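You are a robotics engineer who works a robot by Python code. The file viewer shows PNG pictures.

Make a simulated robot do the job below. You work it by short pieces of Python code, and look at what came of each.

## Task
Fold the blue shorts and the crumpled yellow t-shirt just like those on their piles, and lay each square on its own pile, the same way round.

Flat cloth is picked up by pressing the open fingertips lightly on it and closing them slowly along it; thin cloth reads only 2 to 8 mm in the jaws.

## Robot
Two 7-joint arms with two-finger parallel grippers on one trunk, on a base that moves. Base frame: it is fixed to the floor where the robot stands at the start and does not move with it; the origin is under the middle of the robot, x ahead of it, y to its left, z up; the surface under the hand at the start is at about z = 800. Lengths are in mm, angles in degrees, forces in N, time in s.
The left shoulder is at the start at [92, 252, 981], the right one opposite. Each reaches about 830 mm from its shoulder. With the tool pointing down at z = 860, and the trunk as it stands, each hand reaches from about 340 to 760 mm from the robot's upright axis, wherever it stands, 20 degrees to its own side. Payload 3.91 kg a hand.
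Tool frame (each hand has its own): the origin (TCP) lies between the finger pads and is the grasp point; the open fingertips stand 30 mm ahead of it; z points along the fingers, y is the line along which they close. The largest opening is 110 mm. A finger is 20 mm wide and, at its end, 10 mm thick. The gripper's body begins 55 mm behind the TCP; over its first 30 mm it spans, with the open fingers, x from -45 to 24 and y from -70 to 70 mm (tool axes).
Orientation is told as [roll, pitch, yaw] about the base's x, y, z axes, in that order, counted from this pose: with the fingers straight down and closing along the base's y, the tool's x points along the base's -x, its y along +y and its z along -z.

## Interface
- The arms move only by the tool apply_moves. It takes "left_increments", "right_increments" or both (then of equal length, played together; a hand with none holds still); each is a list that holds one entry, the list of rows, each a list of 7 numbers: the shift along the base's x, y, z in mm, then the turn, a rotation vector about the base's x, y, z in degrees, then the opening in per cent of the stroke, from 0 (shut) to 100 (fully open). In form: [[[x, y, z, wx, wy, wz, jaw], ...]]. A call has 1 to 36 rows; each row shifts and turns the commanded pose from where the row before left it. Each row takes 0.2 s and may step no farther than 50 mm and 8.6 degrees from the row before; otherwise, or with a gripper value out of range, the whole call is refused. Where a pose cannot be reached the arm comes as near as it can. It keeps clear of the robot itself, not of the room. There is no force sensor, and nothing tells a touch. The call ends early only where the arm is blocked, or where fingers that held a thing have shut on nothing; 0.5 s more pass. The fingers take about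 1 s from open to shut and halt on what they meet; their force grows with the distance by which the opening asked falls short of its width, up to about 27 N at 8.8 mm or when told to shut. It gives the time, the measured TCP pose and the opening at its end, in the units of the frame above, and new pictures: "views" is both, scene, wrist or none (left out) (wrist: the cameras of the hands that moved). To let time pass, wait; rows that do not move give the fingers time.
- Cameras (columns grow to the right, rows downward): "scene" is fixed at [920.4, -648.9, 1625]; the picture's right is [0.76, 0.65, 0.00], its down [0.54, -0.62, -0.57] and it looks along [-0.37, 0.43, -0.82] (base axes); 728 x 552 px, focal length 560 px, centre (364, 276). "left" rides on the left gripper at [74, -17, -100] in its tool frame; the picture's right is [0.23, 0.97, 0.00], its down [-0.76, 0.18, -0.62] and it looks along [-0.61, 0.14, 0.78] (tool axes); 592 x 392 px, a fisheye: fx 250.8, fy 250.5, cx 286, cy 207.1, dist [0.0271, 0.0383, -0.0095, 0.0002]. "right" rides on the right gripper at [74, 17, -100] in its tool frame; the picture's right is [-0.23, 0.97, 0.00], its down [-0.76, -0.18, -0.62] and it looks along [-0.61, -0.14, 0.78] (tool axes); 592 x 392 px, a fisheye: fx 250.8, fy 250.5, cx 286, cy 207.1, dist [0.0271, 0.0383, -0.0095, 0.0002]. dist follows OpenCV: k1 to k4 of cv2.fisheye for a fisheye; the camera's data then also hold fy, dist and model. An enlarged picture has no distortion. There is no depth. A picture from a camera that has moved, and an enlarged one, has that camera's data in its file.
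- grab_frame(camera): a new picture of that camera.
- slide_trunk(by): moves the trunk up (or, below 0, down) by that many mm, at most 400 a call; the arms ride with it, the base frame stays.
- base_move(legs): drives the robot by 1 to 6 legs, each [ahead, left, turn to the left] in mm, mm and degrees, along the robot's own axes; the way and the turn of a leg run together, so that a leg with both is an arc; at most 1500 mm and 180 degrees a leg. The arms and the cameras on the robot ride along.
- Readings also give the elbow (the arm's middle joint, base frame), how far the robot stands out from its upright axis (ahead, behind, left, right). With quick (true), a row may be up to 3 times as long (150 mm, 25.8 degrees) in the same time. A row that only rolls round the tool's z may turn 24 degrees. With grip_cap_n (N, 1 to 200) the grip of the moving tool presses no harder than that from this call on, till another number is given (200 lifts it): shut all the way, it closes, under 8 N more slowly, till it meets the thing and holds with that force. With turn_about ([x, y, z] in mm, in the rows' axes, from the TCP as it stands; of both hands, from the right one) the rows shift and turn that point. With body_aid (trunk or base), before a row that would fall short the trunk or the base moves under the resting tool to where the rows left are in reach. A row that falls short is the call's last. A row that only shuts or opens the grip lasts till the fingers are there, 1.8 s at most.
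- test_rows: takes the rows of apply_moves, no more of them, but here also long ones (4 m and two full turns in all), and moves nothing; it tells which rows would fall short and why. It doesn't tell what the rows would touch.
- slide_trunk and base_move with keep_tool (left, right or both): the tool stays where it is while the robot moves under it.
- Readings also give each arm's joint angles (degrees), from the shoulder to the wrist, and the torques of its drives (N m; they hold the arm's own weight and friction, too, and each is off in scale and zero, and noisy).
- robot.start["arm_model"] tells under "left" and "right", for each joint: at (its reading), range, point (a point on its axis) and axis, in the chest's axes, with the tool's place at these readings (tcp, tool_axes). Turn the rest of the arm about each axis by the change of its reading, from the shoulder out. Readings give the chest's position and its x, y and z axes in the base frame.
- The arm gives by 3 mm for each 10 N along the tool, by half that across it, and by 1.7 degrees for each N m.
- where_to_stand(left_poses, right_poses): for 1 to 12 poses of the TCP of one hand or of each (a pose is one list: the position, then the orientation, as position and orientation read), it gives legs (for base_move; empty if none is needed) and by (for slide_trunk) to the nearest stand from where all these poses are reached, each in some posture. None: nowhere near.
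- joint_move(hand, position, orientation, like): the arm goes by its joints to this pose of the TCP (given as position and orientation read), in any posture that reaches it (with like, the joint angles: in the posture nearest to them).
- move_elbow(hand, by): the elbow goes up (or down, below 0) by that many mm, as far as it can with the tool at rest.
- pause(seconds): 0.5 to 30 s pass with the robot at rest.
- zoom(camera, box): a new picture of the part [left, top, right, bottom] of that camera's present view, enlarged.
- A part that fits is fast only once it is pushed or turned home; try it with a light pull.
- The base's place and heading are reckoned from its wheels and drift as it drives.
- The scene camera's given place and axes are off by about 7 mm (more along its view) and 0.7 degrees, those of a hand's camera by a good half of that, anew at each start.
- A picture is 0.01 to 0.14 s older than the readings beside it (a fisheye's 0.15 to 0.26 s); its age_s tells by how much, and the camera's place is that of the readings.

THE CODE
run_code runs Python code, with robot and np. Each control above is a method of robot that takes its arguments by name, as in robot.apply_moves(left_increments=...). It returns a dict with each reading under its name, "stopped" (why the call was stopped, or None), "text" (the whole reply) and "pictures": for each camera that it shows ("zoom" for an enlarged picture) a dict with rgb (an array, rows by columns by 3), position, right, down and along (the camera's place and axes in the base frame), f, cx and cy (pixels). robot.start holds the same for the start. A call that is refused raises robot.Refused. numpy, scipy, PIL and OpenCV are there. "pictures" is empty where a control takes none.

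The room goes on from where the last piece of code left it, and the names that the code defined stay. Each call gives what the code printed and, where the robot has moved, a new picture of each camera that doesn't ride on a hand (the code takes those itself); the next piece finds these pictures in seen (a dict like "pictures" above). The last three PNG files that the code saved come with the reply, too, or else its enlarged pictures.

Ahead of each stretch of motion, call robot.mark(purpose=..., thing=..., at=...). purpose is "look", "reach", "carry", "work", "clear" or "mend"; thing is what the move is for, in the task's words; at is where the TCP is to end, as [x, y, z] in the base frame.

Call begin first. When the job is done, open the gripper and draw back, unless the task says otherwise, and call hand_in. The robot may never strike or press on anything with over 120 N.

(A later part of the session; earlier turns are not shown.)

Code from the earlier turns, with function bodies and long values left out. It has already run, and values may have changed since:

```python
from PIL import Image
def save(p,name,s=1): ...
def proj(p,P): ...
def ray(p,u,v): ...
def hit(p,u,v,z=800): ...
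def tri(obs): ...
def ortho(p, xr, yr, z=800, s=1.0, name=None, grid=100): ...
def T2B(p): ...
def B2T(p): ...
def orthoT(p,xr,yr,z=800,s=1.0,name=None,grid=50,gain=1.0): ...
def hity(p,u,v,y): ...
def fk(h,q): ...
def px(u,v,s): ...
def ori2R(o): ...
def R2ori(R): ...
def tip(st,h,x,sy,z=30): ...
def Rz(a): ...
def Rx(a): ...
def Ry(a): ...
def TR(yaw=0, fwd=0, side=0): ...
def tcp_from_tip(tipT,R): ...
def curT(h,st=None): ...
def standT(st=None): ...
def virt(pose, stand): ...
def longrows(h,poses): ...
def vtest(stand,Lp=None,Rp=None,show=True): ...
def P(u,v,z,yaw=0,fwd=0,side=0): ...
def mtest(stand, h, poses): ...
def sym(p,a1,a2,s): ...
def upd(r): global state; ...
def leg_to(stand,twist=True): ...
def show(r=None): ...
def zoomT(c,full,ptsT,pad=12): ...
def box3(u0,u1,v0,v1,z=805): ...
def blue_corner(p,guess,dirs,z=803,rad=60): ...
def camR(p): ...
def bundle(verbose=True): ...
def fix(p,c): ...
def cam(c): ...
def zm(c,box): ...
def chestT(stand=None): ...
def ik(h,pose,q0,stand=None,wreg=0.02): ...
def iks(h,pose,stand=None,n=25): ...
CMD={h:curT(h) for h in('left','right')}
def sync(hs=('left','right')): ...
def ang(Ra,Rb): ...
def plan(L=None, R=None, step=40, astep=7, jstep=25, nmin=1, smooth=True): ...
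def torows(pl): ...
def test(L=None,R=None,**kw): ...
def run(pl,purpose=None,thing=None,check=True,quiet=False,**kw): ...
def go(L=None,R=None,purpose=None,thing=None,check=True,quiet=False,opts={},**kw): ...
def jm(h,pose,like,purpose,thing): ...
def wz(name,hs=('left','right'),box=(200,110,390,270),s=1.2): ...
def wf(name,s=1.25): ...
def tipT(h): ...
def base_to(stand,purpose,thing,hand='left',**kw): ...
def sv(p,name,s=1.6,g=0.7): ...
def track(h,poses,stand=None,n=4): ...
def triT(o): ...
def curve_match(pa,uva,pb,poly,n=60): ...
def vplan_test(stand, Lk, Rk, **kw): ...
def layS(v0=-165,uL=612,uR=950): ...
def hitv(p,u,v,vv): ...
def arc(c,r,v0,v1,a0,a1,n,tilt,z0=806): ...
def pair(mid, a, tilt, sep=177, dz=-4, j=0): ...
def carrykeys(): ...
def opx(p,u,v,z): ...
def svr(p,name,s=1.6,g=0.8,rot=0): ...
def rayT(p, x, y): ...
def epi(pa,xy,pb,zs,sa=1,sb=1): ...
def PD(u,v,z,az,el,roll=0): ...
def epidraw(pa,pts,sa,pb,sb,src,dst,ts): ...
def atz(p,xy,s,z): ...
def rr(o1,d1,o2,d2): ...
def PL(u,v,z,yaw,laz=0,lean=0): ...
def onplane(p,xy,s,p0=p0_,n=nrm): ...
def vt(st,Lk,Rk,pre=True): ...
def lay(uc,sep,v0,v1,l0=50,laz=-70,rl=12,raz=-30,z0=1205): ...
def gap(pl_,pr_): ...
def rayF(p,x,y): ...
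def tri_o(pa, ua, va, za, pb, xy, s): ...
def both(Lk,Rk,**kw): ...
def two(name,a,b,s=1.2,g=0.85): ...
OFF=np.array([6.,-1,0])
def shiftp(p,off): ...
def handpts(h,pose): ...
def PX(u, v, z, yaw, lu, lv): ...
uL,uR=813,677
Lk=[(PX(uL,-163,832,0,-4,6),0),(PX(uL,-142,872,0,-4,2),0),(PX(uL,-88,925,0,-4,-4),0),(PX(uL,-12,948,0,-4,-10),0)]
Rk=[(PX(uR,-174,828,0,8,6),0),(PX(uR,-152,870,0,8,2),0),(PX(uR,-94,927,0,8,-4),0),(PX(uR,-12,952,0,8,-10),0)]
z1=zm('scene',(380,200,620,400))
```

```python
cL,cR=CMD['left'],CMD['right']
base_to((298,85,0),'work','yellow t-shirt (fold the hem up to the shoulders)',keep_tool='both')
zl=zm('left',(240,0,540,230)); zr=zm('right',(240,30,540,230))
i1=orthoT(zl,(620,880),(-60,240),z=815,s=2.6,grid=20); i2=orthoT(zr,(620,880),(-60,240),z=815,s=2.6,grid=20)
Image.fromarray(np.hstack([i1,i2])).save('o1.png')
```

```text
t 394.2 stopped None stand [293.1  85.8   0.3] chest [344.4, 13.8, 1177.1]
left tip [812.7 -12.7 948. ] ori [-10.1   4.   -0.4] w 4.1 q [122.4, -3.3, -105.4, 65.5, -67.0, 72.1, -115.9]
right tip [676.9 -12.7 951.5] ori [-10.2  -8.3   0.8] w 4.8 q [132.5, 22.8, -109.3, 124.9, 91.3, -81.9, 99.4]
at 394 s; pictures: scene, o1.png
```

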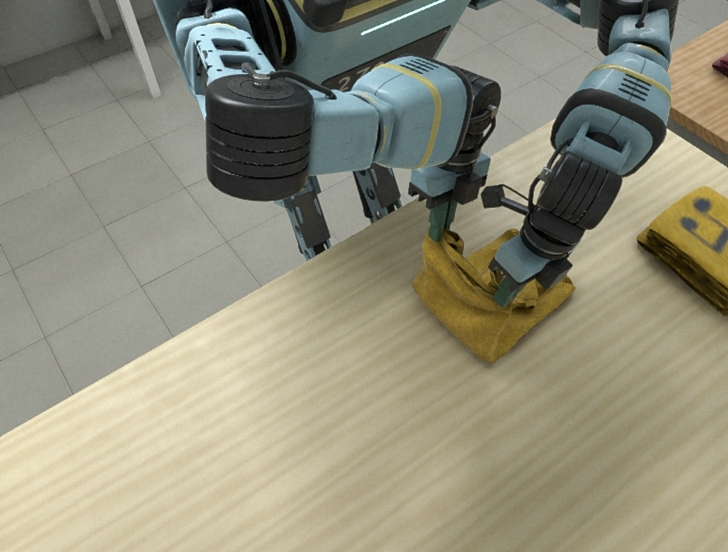

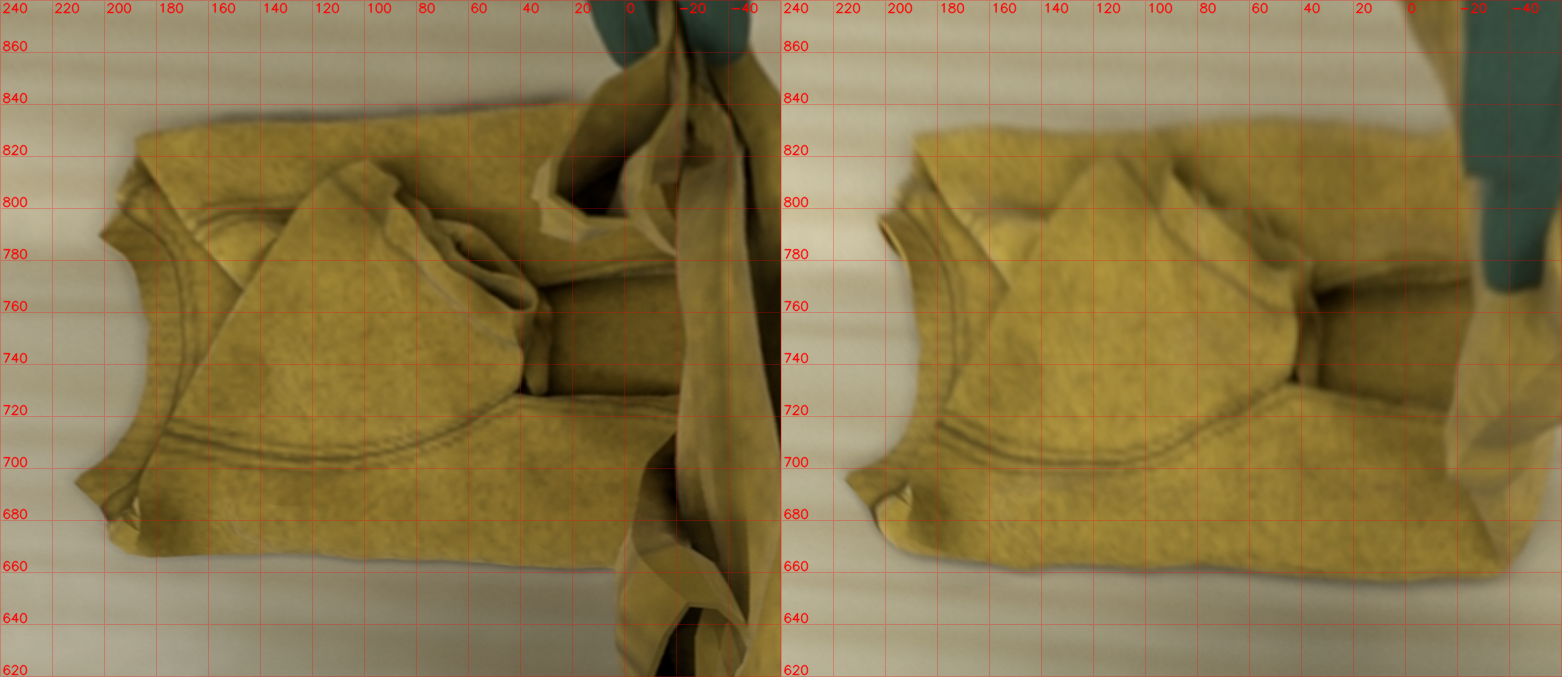

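```python
uL,uR=814,678
Lk=[(PX(uL,55,932,0,-4,-14),0),(PX(uL,115,890,0,-4,-18),0),(PX(uL,146,848,0,-4,-21),0),(PX(uL,152,829,0,-4,-22),0)]
Rk=[(PX(uR,58,935,0,8,-14),0),(PX(uR,121,888,0,8,-17),0),(PX(uR,153,843,0,8,-18),0),(PX(uR,159,823,0,8,-18),0)]
go(L=Lk,R=Rk,step=18,purpose='work',thing='yellow t-shirt (fold the hem up to the shoulders)')
S1=cam('scene'); z1=zm('scene',(410,200,620,380)); sv(z1,'z1.png',1.7,1.0)
wf('w1.png')
```

```text
397.7 left tip [813.8 152.2 828.4] err [-0.2  0.1 -0.6] 0.2 w 4.1 q [109.8, 27.4, -108.8, 86.1, -73.9, 53.5, -129.0] tq [18.69, 0.42, 8.55, 0.27]
397.7 right tip [677.3 158.5 822.7] err [-0.8 -0.7 -0.2] 0.5 w 4.8 q [114.7, -14.9, -115.8, 86.3, 88.3, -82.9, 101.5] tq [10.48, 1.08, 7.21, -1.09]
at 398 s; pictures: scene, z1.png, w1.png
```

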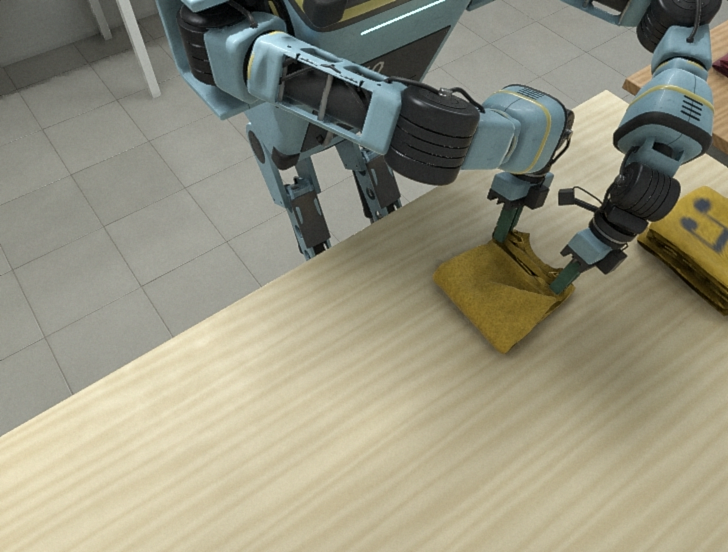

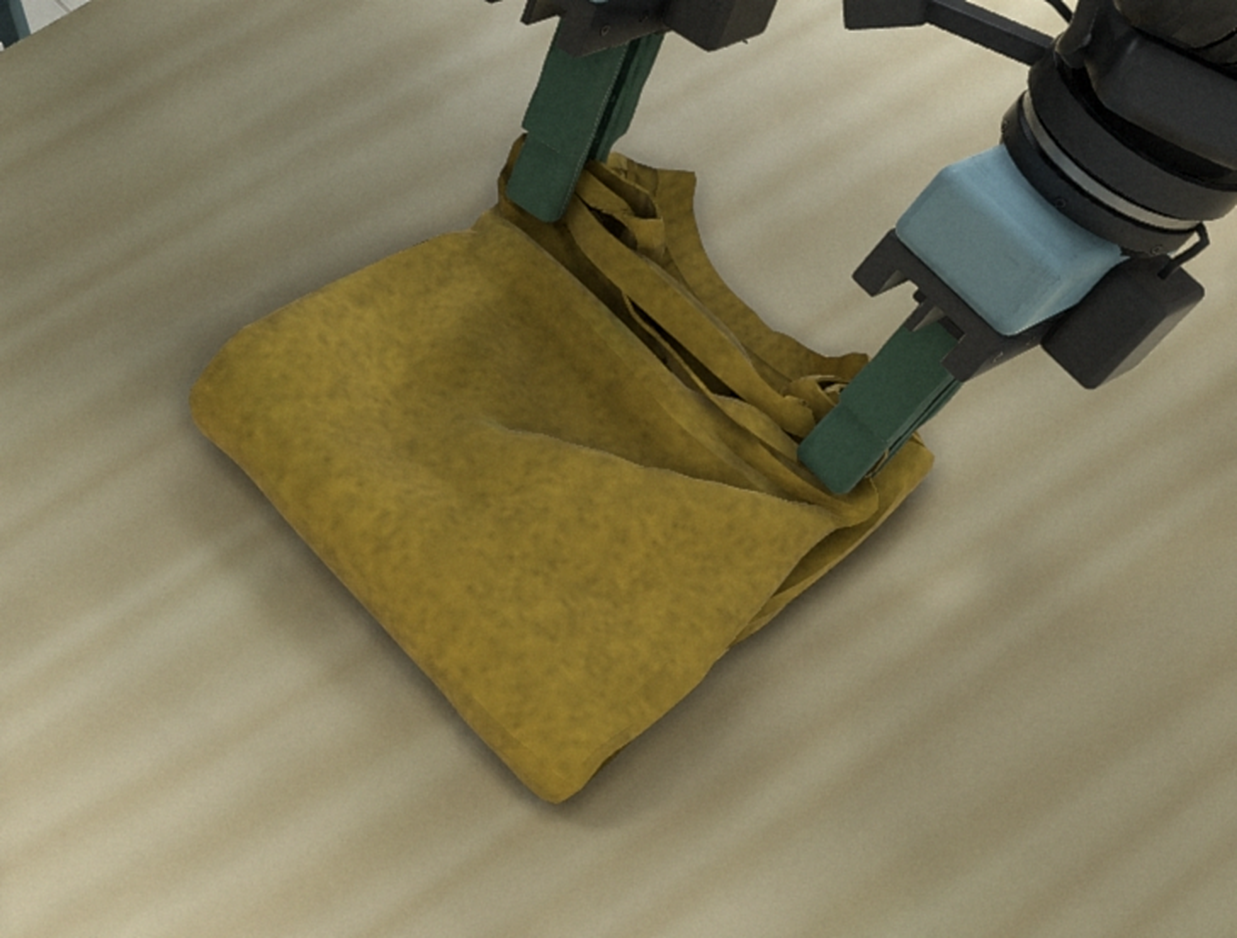

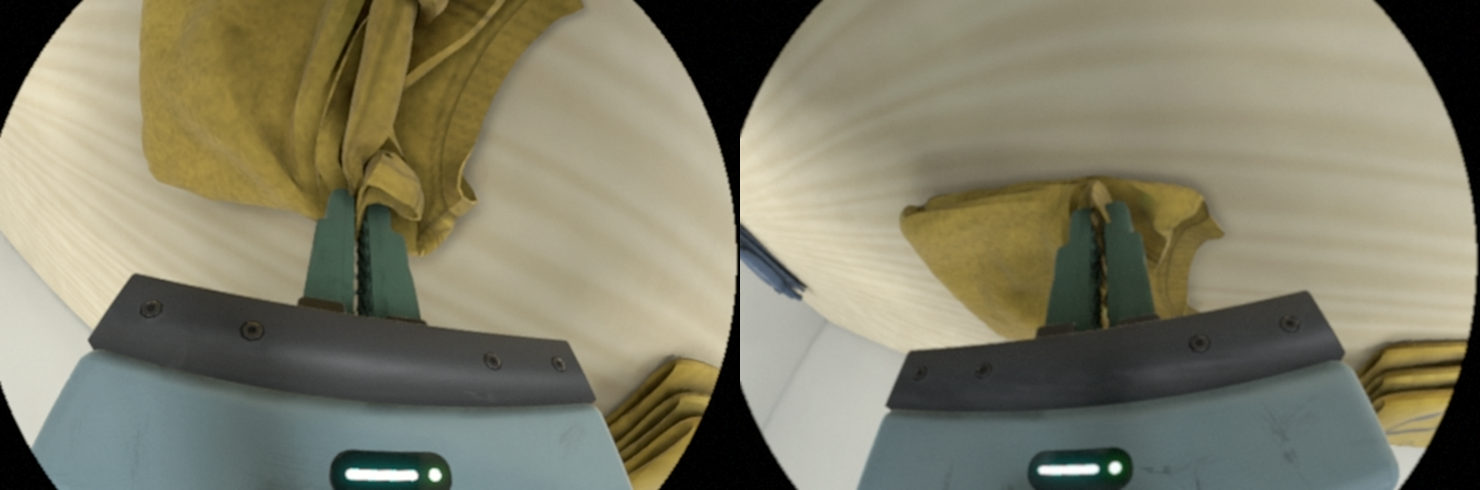

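```python
i1=orthoT(shiftp(z1,OFF),(620,880),(-70,240),z=815,s=2.6,grid=20)
zl=zm('left',(90,0,470,210)); i2=orthoT(zl,(620,880),(-70,240),z=815,s=2.6,grid=20)
Image.fromarray(np.hstack([i1,i2])).save('o1.png')
zr=zm('right',(110,100,400,280)); sv(zr,'zr.png',1.7,0.75)
```

```text
at 398 s; pictures: o1.png, zr.png
```

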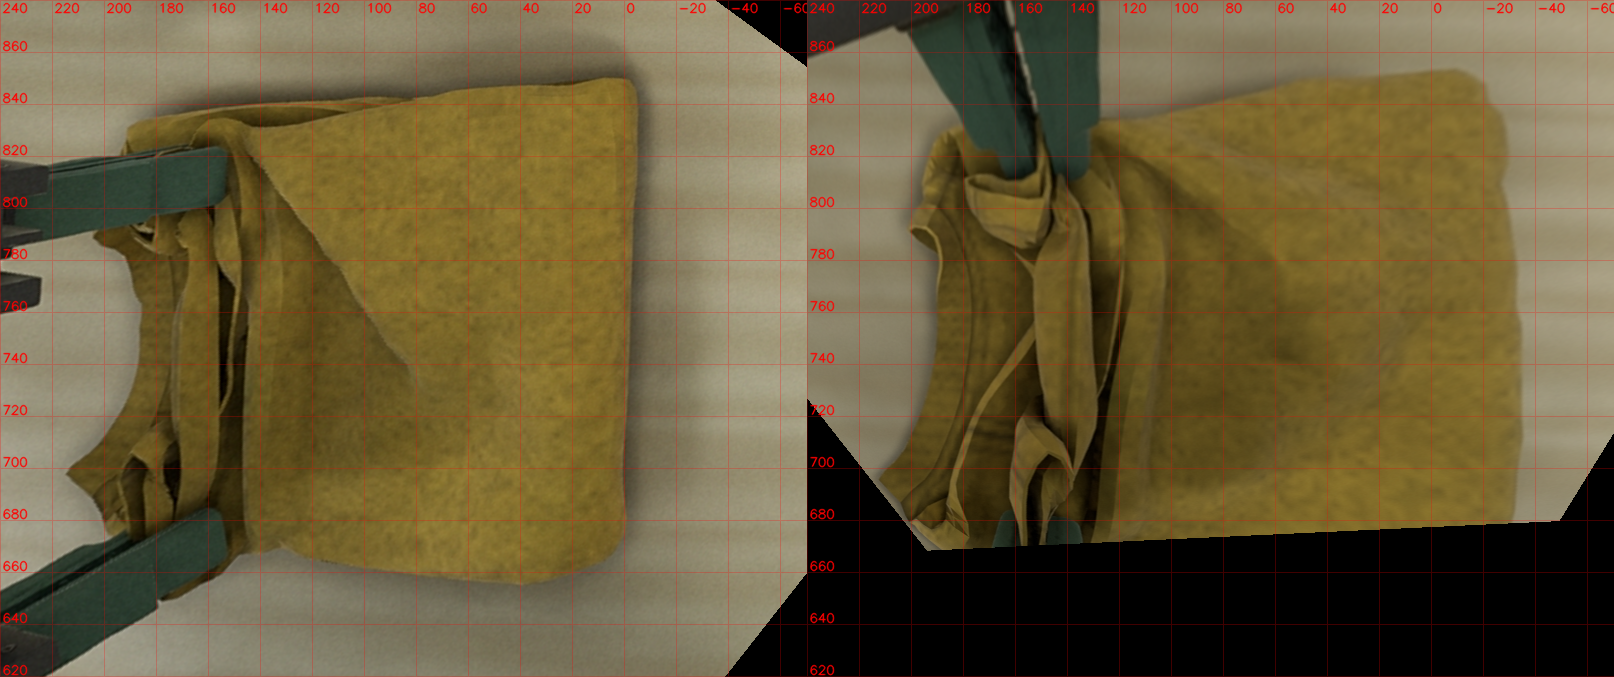

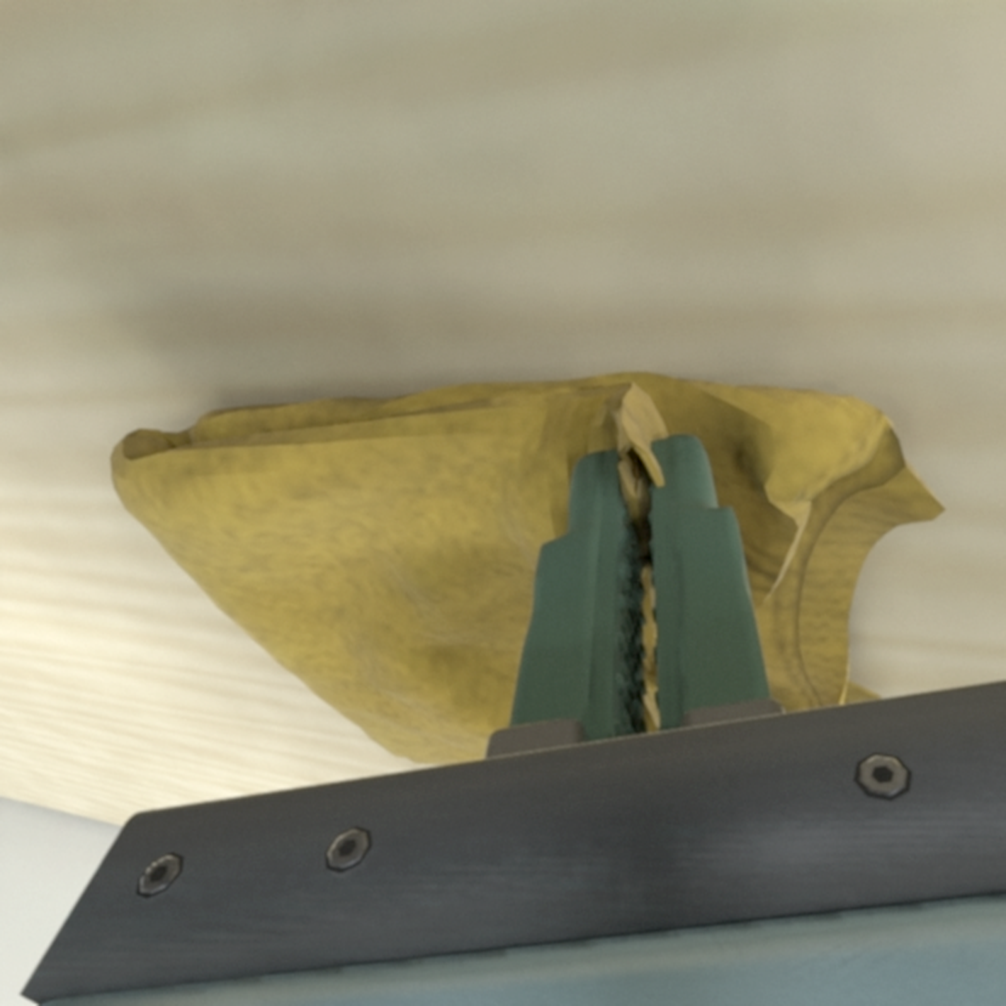

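```python
Lk=[(PX(uL,157,830,0,-4,-22),16),(PX(uL,182,827,0,-4,-20),18),(PX(uL,206,824,0,-4,-17),18),(PX(uL,216,836,0,-4,-14),18)]
Rk=[(PX(uR,164,824,0,8,-18),18),(PX(uR,188,822,0,8,-14),18),(PX(uR,210,820,0,8,-8),18),(PX(uR,218,833,0,8,-5),18)]
Lk3=[(PX(uL,195,890,0,-4,-8),26),(PX(uL,20,905,0,-5,6),56)]
Rk3=[(PX(uR,195,888,0,8,-2),26),(PX(uR,20,902,0,9,6),56)]
if test(L=Lk+Lk3,R=Rk+Rk3,step=25):
    go(L=Lk,R=Rk,step=11,jstep=10,purpose='clear',thing='yellow t-shirt (let the hem go)',quiet=True)
    go(L=Lk3,R=Rk3,step=32,purpose='reach',thing='yellow t-shirt (the cross fold)')
    S1=cam('scene'); z1=zm('scene',(410,200,620,380)); sv(z1,'z1.png',1.7,1.0)
    zl=zm('left',(200,0,520,240)); zr=zm('right',(200,20,520,270)); two('p1.png',zl,zr,1.3,0.8)
```

```text
14 rows: every row is in reach
402.6 left tip [813.1  19.9 904.9] err [-0.9 -0.2 -0.1] 0.3 w 56.4 q [119.8, -10.7, -111.4, 56.1, -70.1, 82.9, -117.3] tq [18.9, 1.99, 6.79, -2.21]
402.6 right tip [677.6  19.2 902.6] err [-0.4 -0.9  0.6] 0.3 w 56.4 q [119.5, 29.6, -105.9, 127.6, 75.9, -71.8, 100.4] tq [9.83, -0.57, 7.18, -0.41]
at 403 s; pictures: scene, z1.png, p1.png
```

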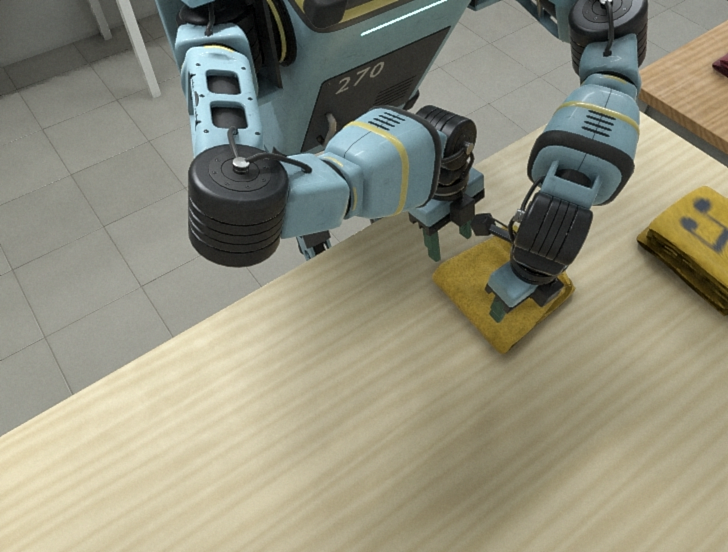

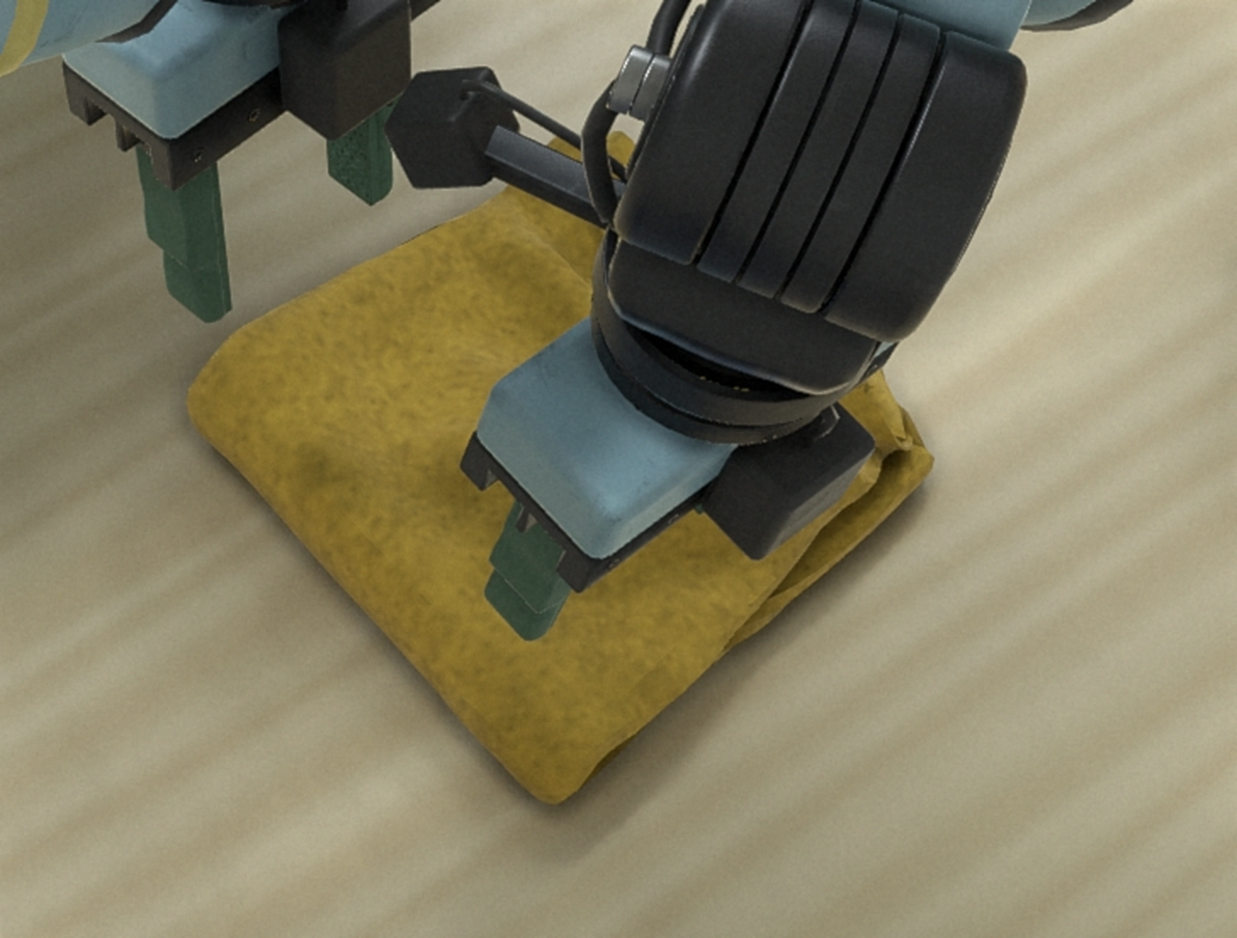

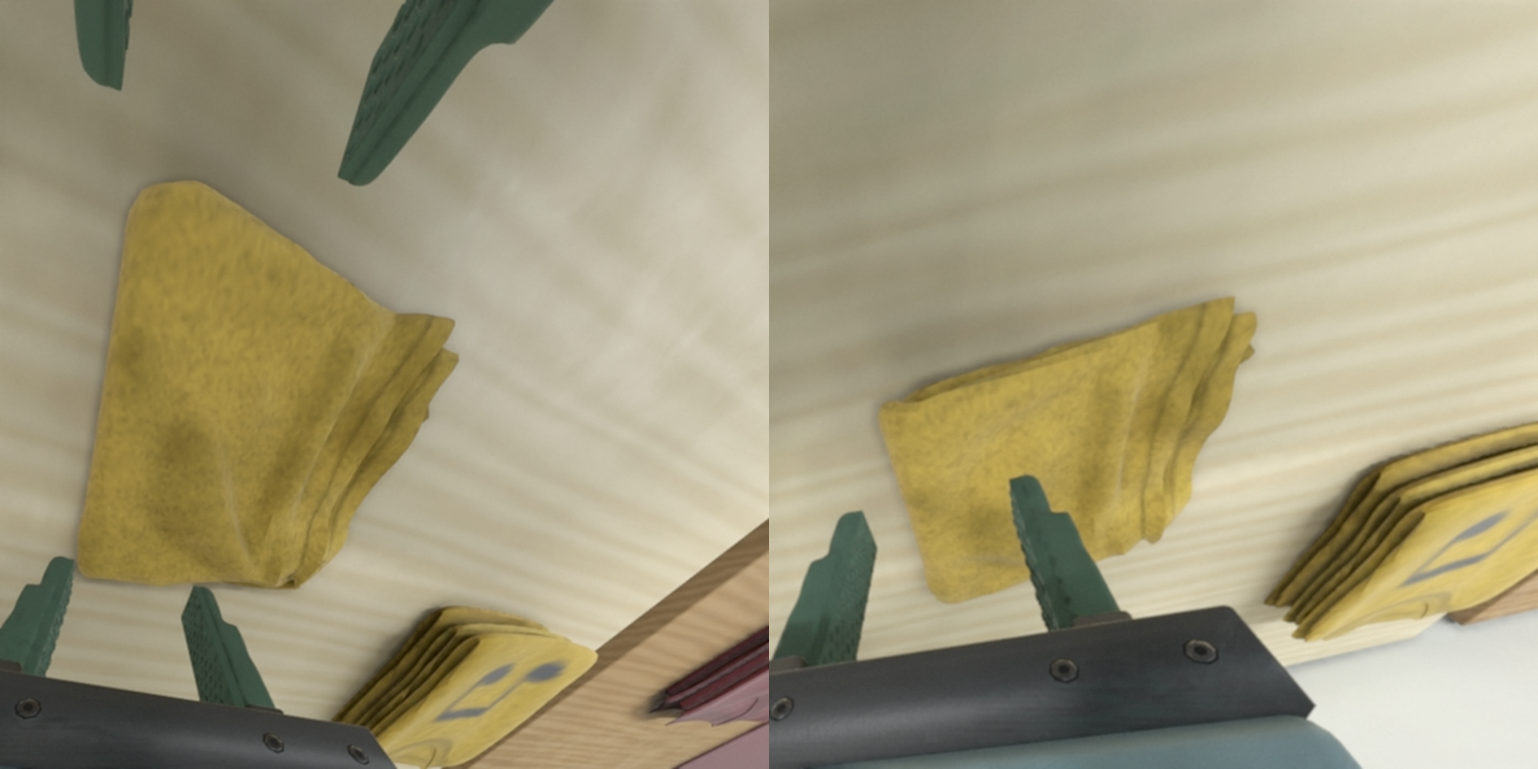

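```python
zl=zm('left',(215,40,410,260)); zr=zm('right',(225,100,420,270))
i1=orthoT(zl,(620,880),(-50,250),z=820,s=2.6,grid=20); i2=orthoT(zr,(620,880),(-50,250),z=820,s=2.6,grid=20)
Image.fromarray(np.hstack([i1,i2])).save('o1.png')
pl_=zm('left',(345,200,470,300)); pr_=zm('right',(410,140,545,260)); two('p1.png',pl_,pr_,1.35,0.9)
zsP=zm('scene',(628,175,728,320)); sv(zsP,'z2.png',1.6,0.9)
```

```text
at 403 s; pictures: o1.png, p1.png, z2.png
```

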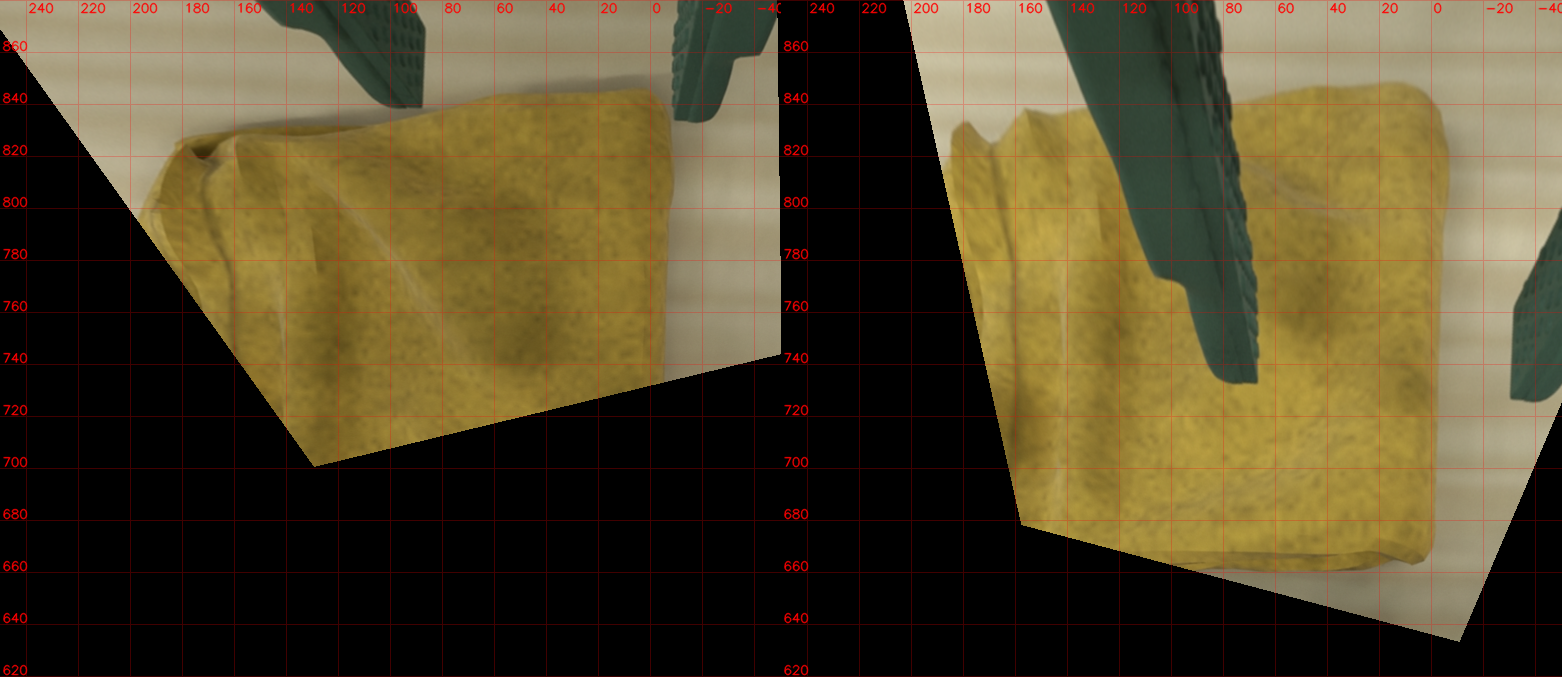

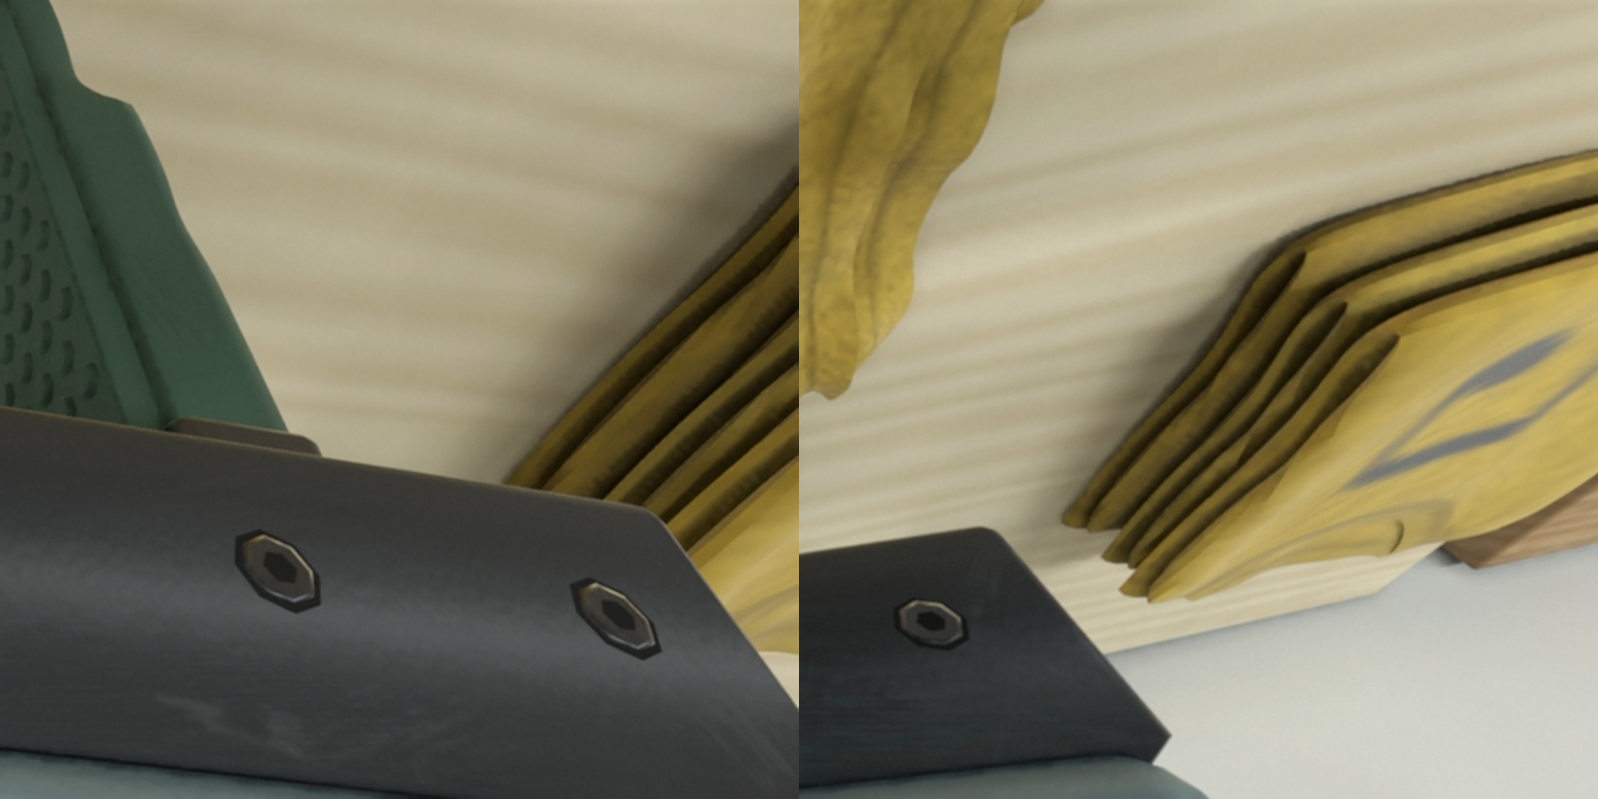

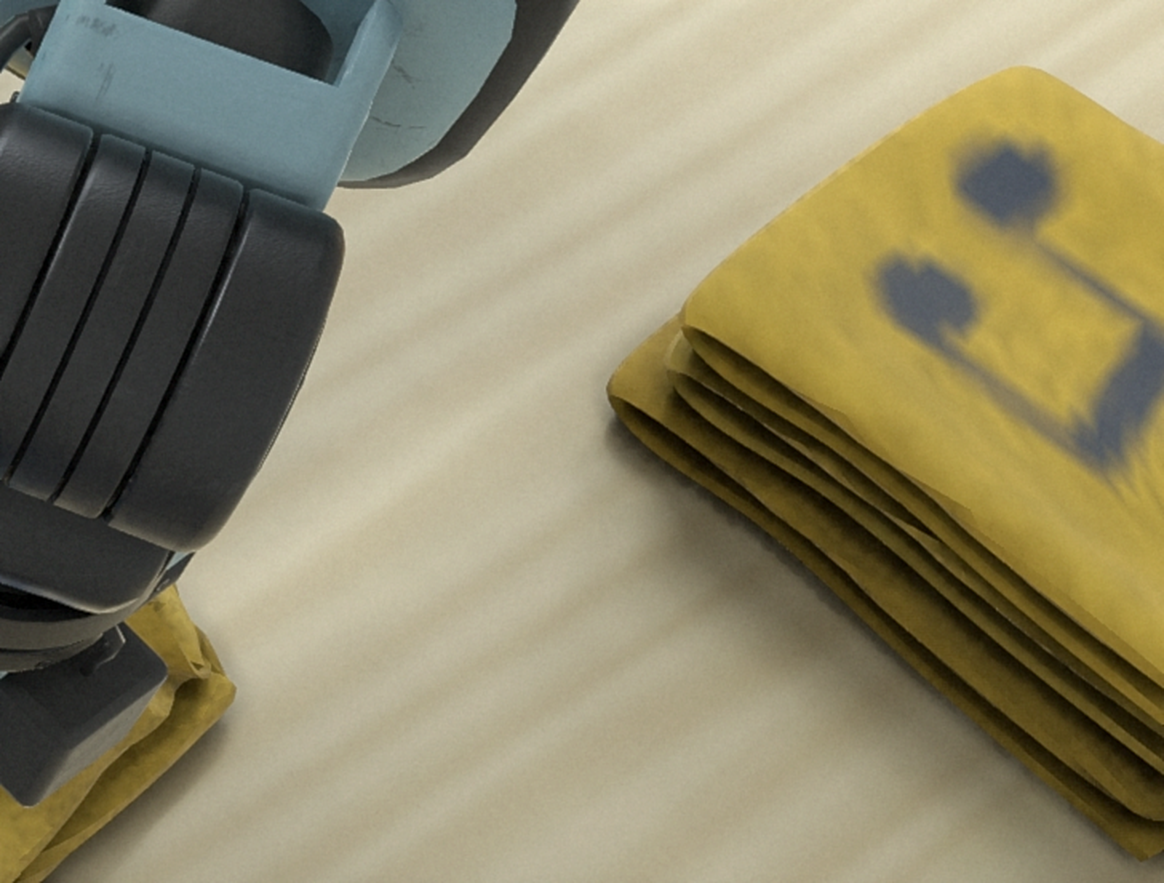

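```python
print('pile corner',triT([(pr_,*px(599,335,1.35)),(shiftp(zsP,OFF),*px(683,322,1.6))]))
uL,uR=818,686
def PP(mid,a,tilt,j=0,sep=132,dz=-5.5,li=5,ri=10):
    # a: 0 = left far/right near, 90 = left left/right right; tilt: fingers lean toward the hem-half side (+v at a=0)
    M_=Rz(a); m=np.array(mid,float); out=[]
    for sg,lin,d_ in ((1,-li,0),(-1,ri,dz)):
        p=m+M_@np.array([sg*sep/2,0,0])+[0,0,d_]
        out.append((PL(*p,a,np.degrees(np.arctan2(tilt,lin))+a,np.hypot(tilt,lin)),j))
    return out
GL=[(PX(uL,13,850,0,-5,7),66),(PX(uL,13,808.5,0,-5,8),66)]; GR=[(PX(uR,19,846,0,10,7),66),(PX(uR,19,803,0,10,8),66)]
CL=[(PX(uL,28,808,0,-5,11),38),(PX(uL,38,808,0,-5,14),18)]; CR=[(PX(uR,34,802.5,0,10,11),38),(PX(uR,44,802.5,0,10,14),18)]
K=[PP((752,55,860),0,10),PP((752,105,950),0,3),PP((752,150,1030),20,0),PP((752,160,1055),55,-8),PP((760,150,1060),90,-14)]
print([gap(k[0][0],k[1][0]) for k in K],[gap(l[0],r_[0]) for l,r_ in zip(GL+CL,GR+CR)])
test(L=GL+CL+[k[0] for k in K],R=GR+CR+[k[1] for k in K],step=40)
K2=[PP((900,458,1058),90,-18),PP((1025,458,1050),90,-22),PP((1020,458,1005),90,-24),PP((950,458,925),90,-36),PP((875,458,880),90,-48),PP((800,458,885),90,-48,24)]
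def vt2(st,pre,K2):
    kw=dict(left_increments=[longrows('left',[k[0][0] for k in pre]+[virt(k[0][0],st) for k in K2])],right_increments=[longrows('right',[k[1][0] for k in pre]+[virt(k[1][0],st) for k in K2])])
    return robot.test_rows(**kw)['text']
for st in [(345,458,0),(320,458,0),(330,400,0)]: print(st,vt2(st,K,K2))
print([gap(k[0][0],k[1][0]) for k in K2], [handpts('left',k[0][0])[:,2].min().round() for k in K2])
```

```text
pile corner (array([833.3, 361.5, 854. ]), array([3.1, 3.1]))
[25, 25, 25, 25, 25] [25, 25, 24, 24]
23 rows: every row is in reach
(345, 458, 0) every row is in reach
(320, 458, 0) every row is in reach
(330, 400, 0) every row is in reach
[25, 24, 24, 23, 22, 22] [np.float64(1115.0), np.float64(1100.0), np.float64(1052.0), np.float64(950.0), np.float64(883.0), np.float64(888.0)]
at 403 s; pictures: scene
```

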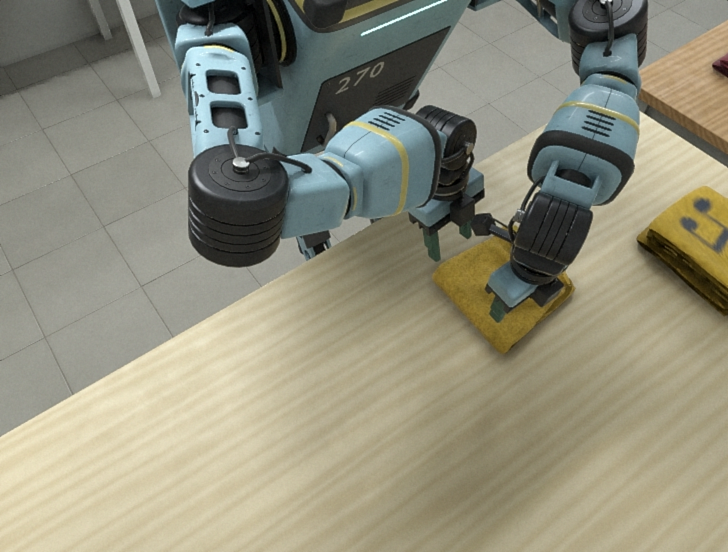

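```python
GL=[(PX(uL,15,850,0,-5,7),68),(PX(uL,15,808.5,0,-5,8),68)]; GR=[(PX(uR,15,846,0,10,7),68),(PX(uR,15,803,0,10,8),68)]
go(L=GL,R=GR,step=17,purpose='reach',thing='yellow t-shirt (the cross fold)')
two('p1.png',zm('left',(160,30,420,290)),zm('right',(160,30,420,290)),1.25,g=0.75)
```

```text
404.5 left tip [817.4  14.7 811.1] err [-0.6 -0.3  2.6] 0.1 w 67.0 q [107.7, -17.4, -116.4, 41.8, -74.7, 79.1, -122.3] tq [15.69, -0.52, 4.68, -1.5]
404.5 right tip [685.9  14.7 805.6] err [-0.2 -0.2  2.6] 0.2 w 68.3 q [107.8, 29.4, -113.2, 121.6, 59.5, -64.6, 100.8] tq [9.35, -0.48, 5.73, 1.39]
at 404 s; pictures: scene, p1.png
```

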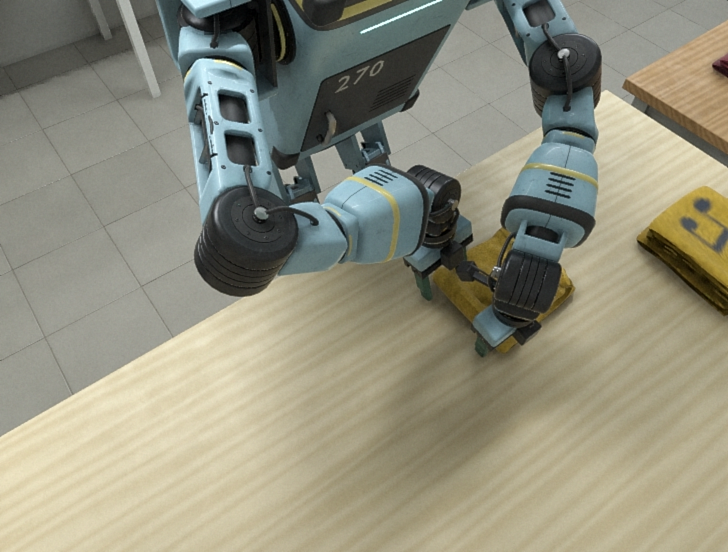

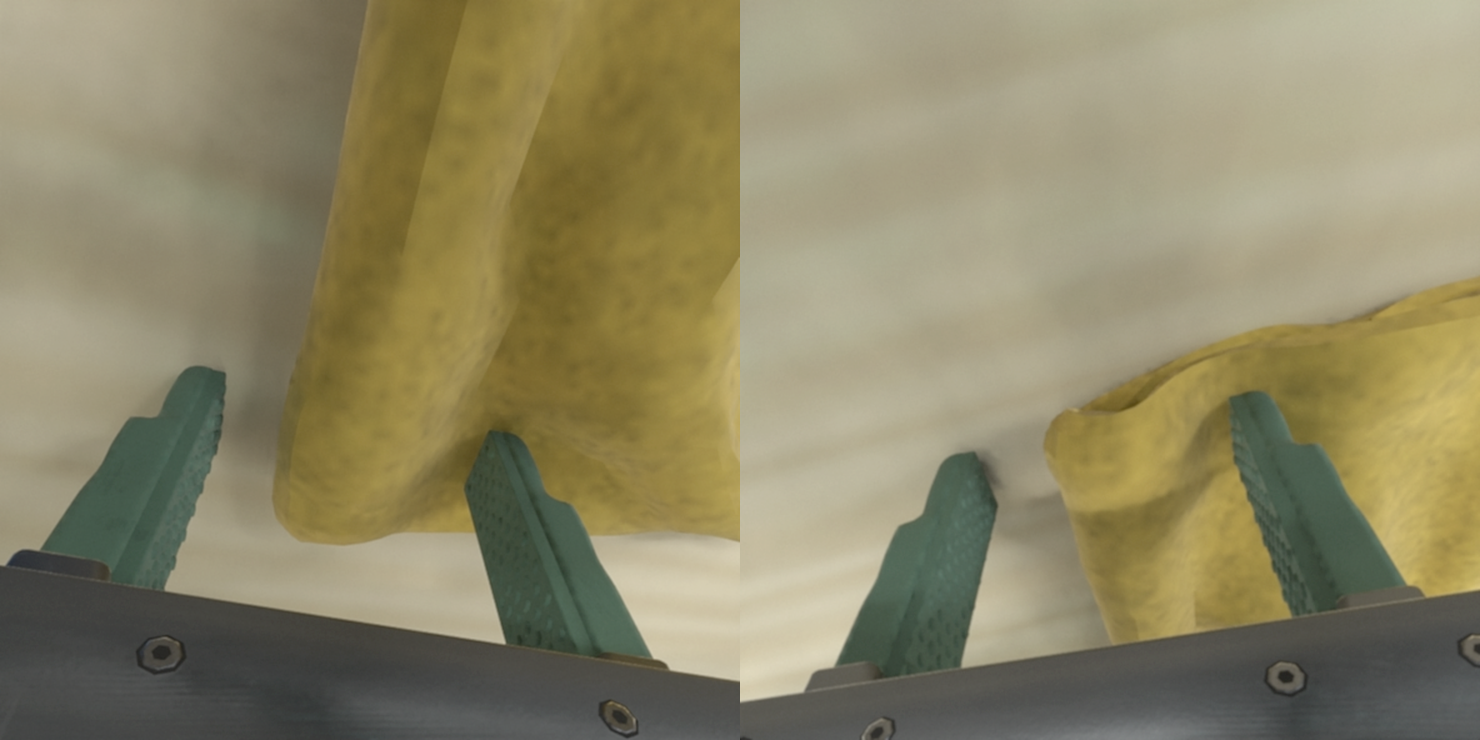

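```python
import inspect
show()
print(uL,uR)
two('p1.png',cam('left'),cam('right'))
```

```text
t 404.5 stopped None stand [293.   85.8   0.3] chest [342.6, 14.3, 1178.4]
left tip [817.4  14.7 811.1] ori [7.9 5.  0.4] w 67.0 q [107.7, -17.4, -116.4, 41.8, -74.7, 79.1, -122.3]
right tip [685.9  14.7 805.6] ori [  7.9 -10.   -0.7] w 68.3 q [107.8, 29.4, -113.2, 121.6, 59.5, -64.6, 100.8]
818 686
at 404 s; pictures: p1.png
```

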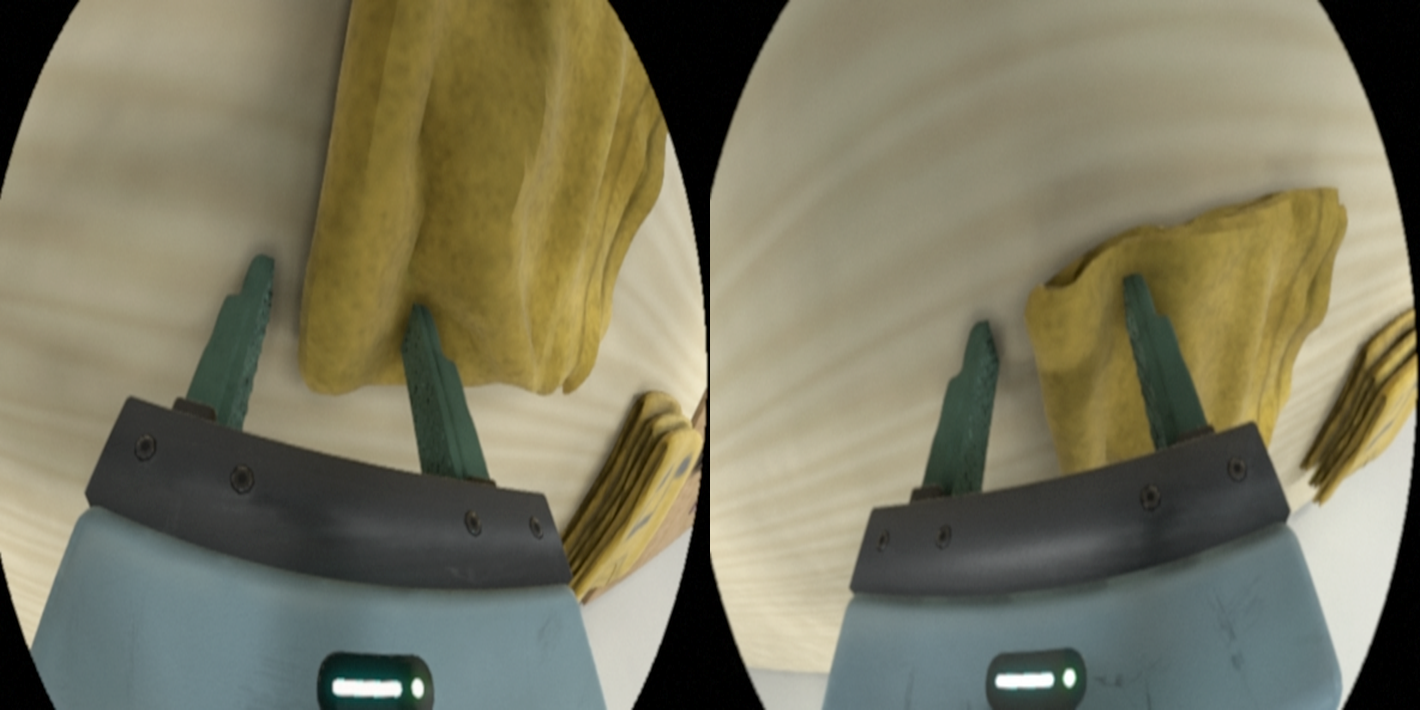

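```python
r=go(L=[(PX(uL,30,808,0,-5,11),38),(PX(uL,40,808,0,-5,14),18)],R=[(PX(uR,30,802.5,0,10,11),38),(PX(uR,40,802.5,0,10,14),18)],purpose='reach',thing='yellow t-shirt',step=3,jstep=6,smooth=False)
two('p1.png',zm('left',[120,20,460,360]),zm('right',[120,20,460,360]))
```

```text
406.6 left tip [817.4  38.6 809.6] err [-0.6 -1.3  1.6] 0.2 w 18.4 q [108.1, -17.4, -118.6, 42.0, -75.7, 82.8, -121.9] tq [16.06, 0.01, 4.16, -2.72]
406.6 right tip [685.1  39.5 804.8] err [-0.9 -0.6  2.2] 0.2 w 18.4 q [106.1, 29.5, -112.1, 121.1, 57.3, -59.3, 101.4] tq [8.62, -0.36, 5.95, 1.94]
at 407 s; pictures: scene, p1.png
```

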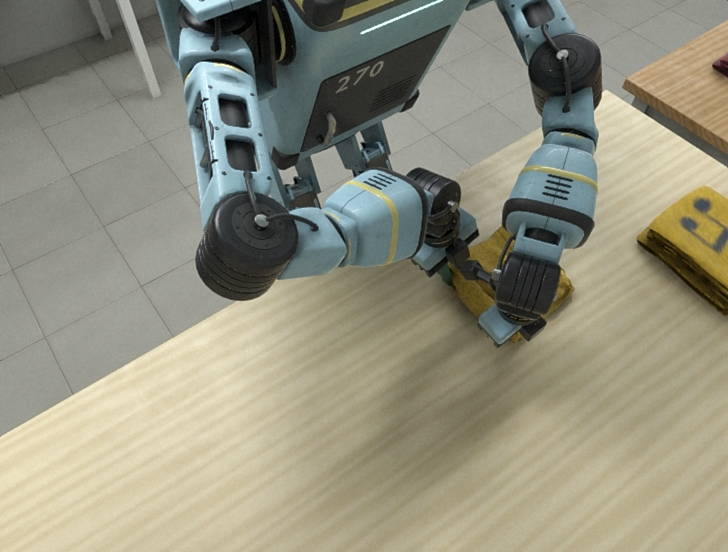

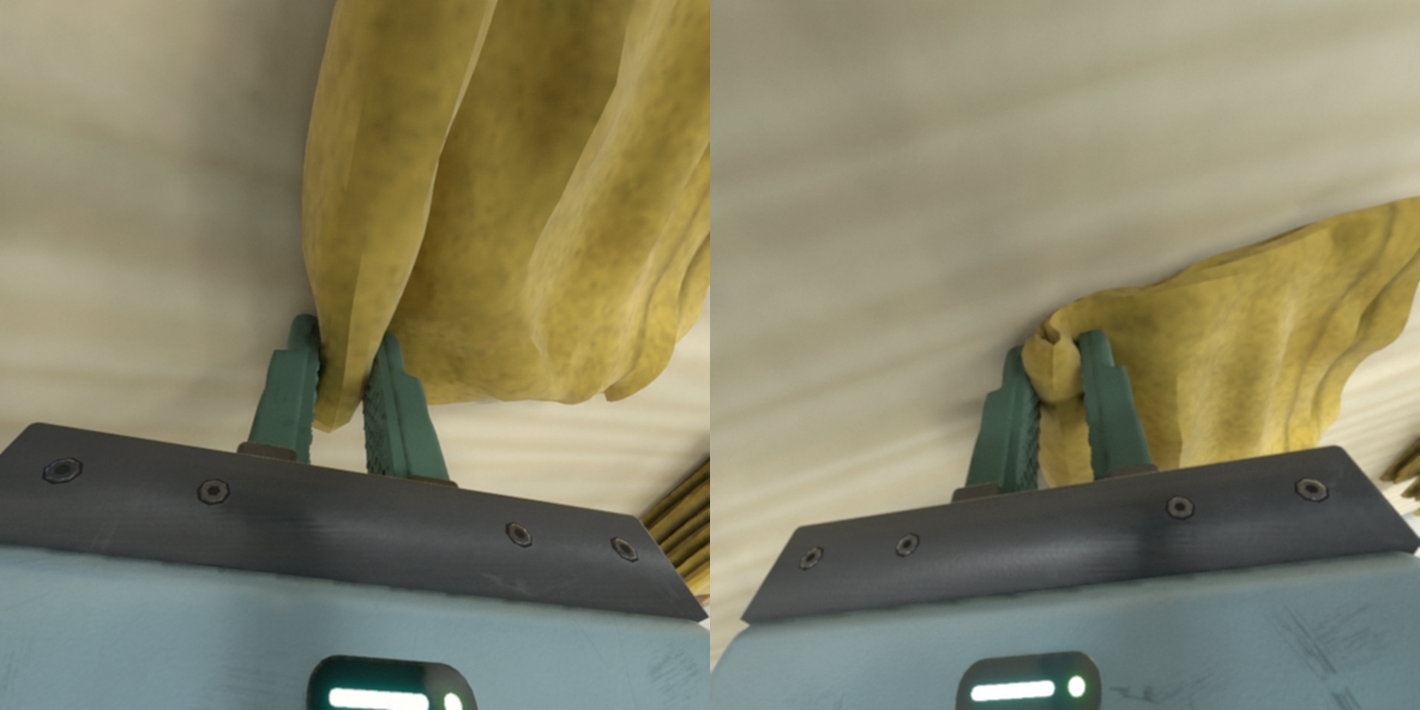

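```python
r=go(L=[(PX(uL,44,809,0,-5,14),0)],R=[(PX(uR,44,803.5,0,10,14),0)],purpose='reach',thing='yellow t-shirt',step=5,jstep=30,smooth=False,nmin=1)
two('p1.png',zm('left',[120,20,460,360]),zm('right',[120,20,460,360]))
show()
```

```text
408.0 left tip [818.1  44.6 810.7] err [0.1 0.5 1.7] 0.2 w 9.5 q [108.6, -16.5, -118.7, 43.6, -75.9, 82.7, -121.1] tq [15.93, -0.95, 4.6, -2.29]
408.0 right tip [686.2  45.  807.1] err [0.2 0.7 3.5] 0.5 w 9.2 q [106.0, 28.9, -111.6, 120.8, 57.6, -59.4, 101.4] tq [7.95, 0.44, 4.48, 1.23]
t 408.0 stopped None stand [293.1  85.9   0.3] chest [342.9, 14.1, 1177.7]
left tip [818.1  44.6 810.7] ori [14.2  4.9  0.8] w 9.5 q [108.6, -16.5, -118.7, 43.6, -75.9, 82.7, -121.1]
right tip [686.2  45.  807.1] ori [ 14.6 -10.   -1.1] w 9.2 q [106.0, 28.9, -111.6, 120.8, 57.6, -59.4, 101.4]
at 410 s; pictures: scene, p1.png
```

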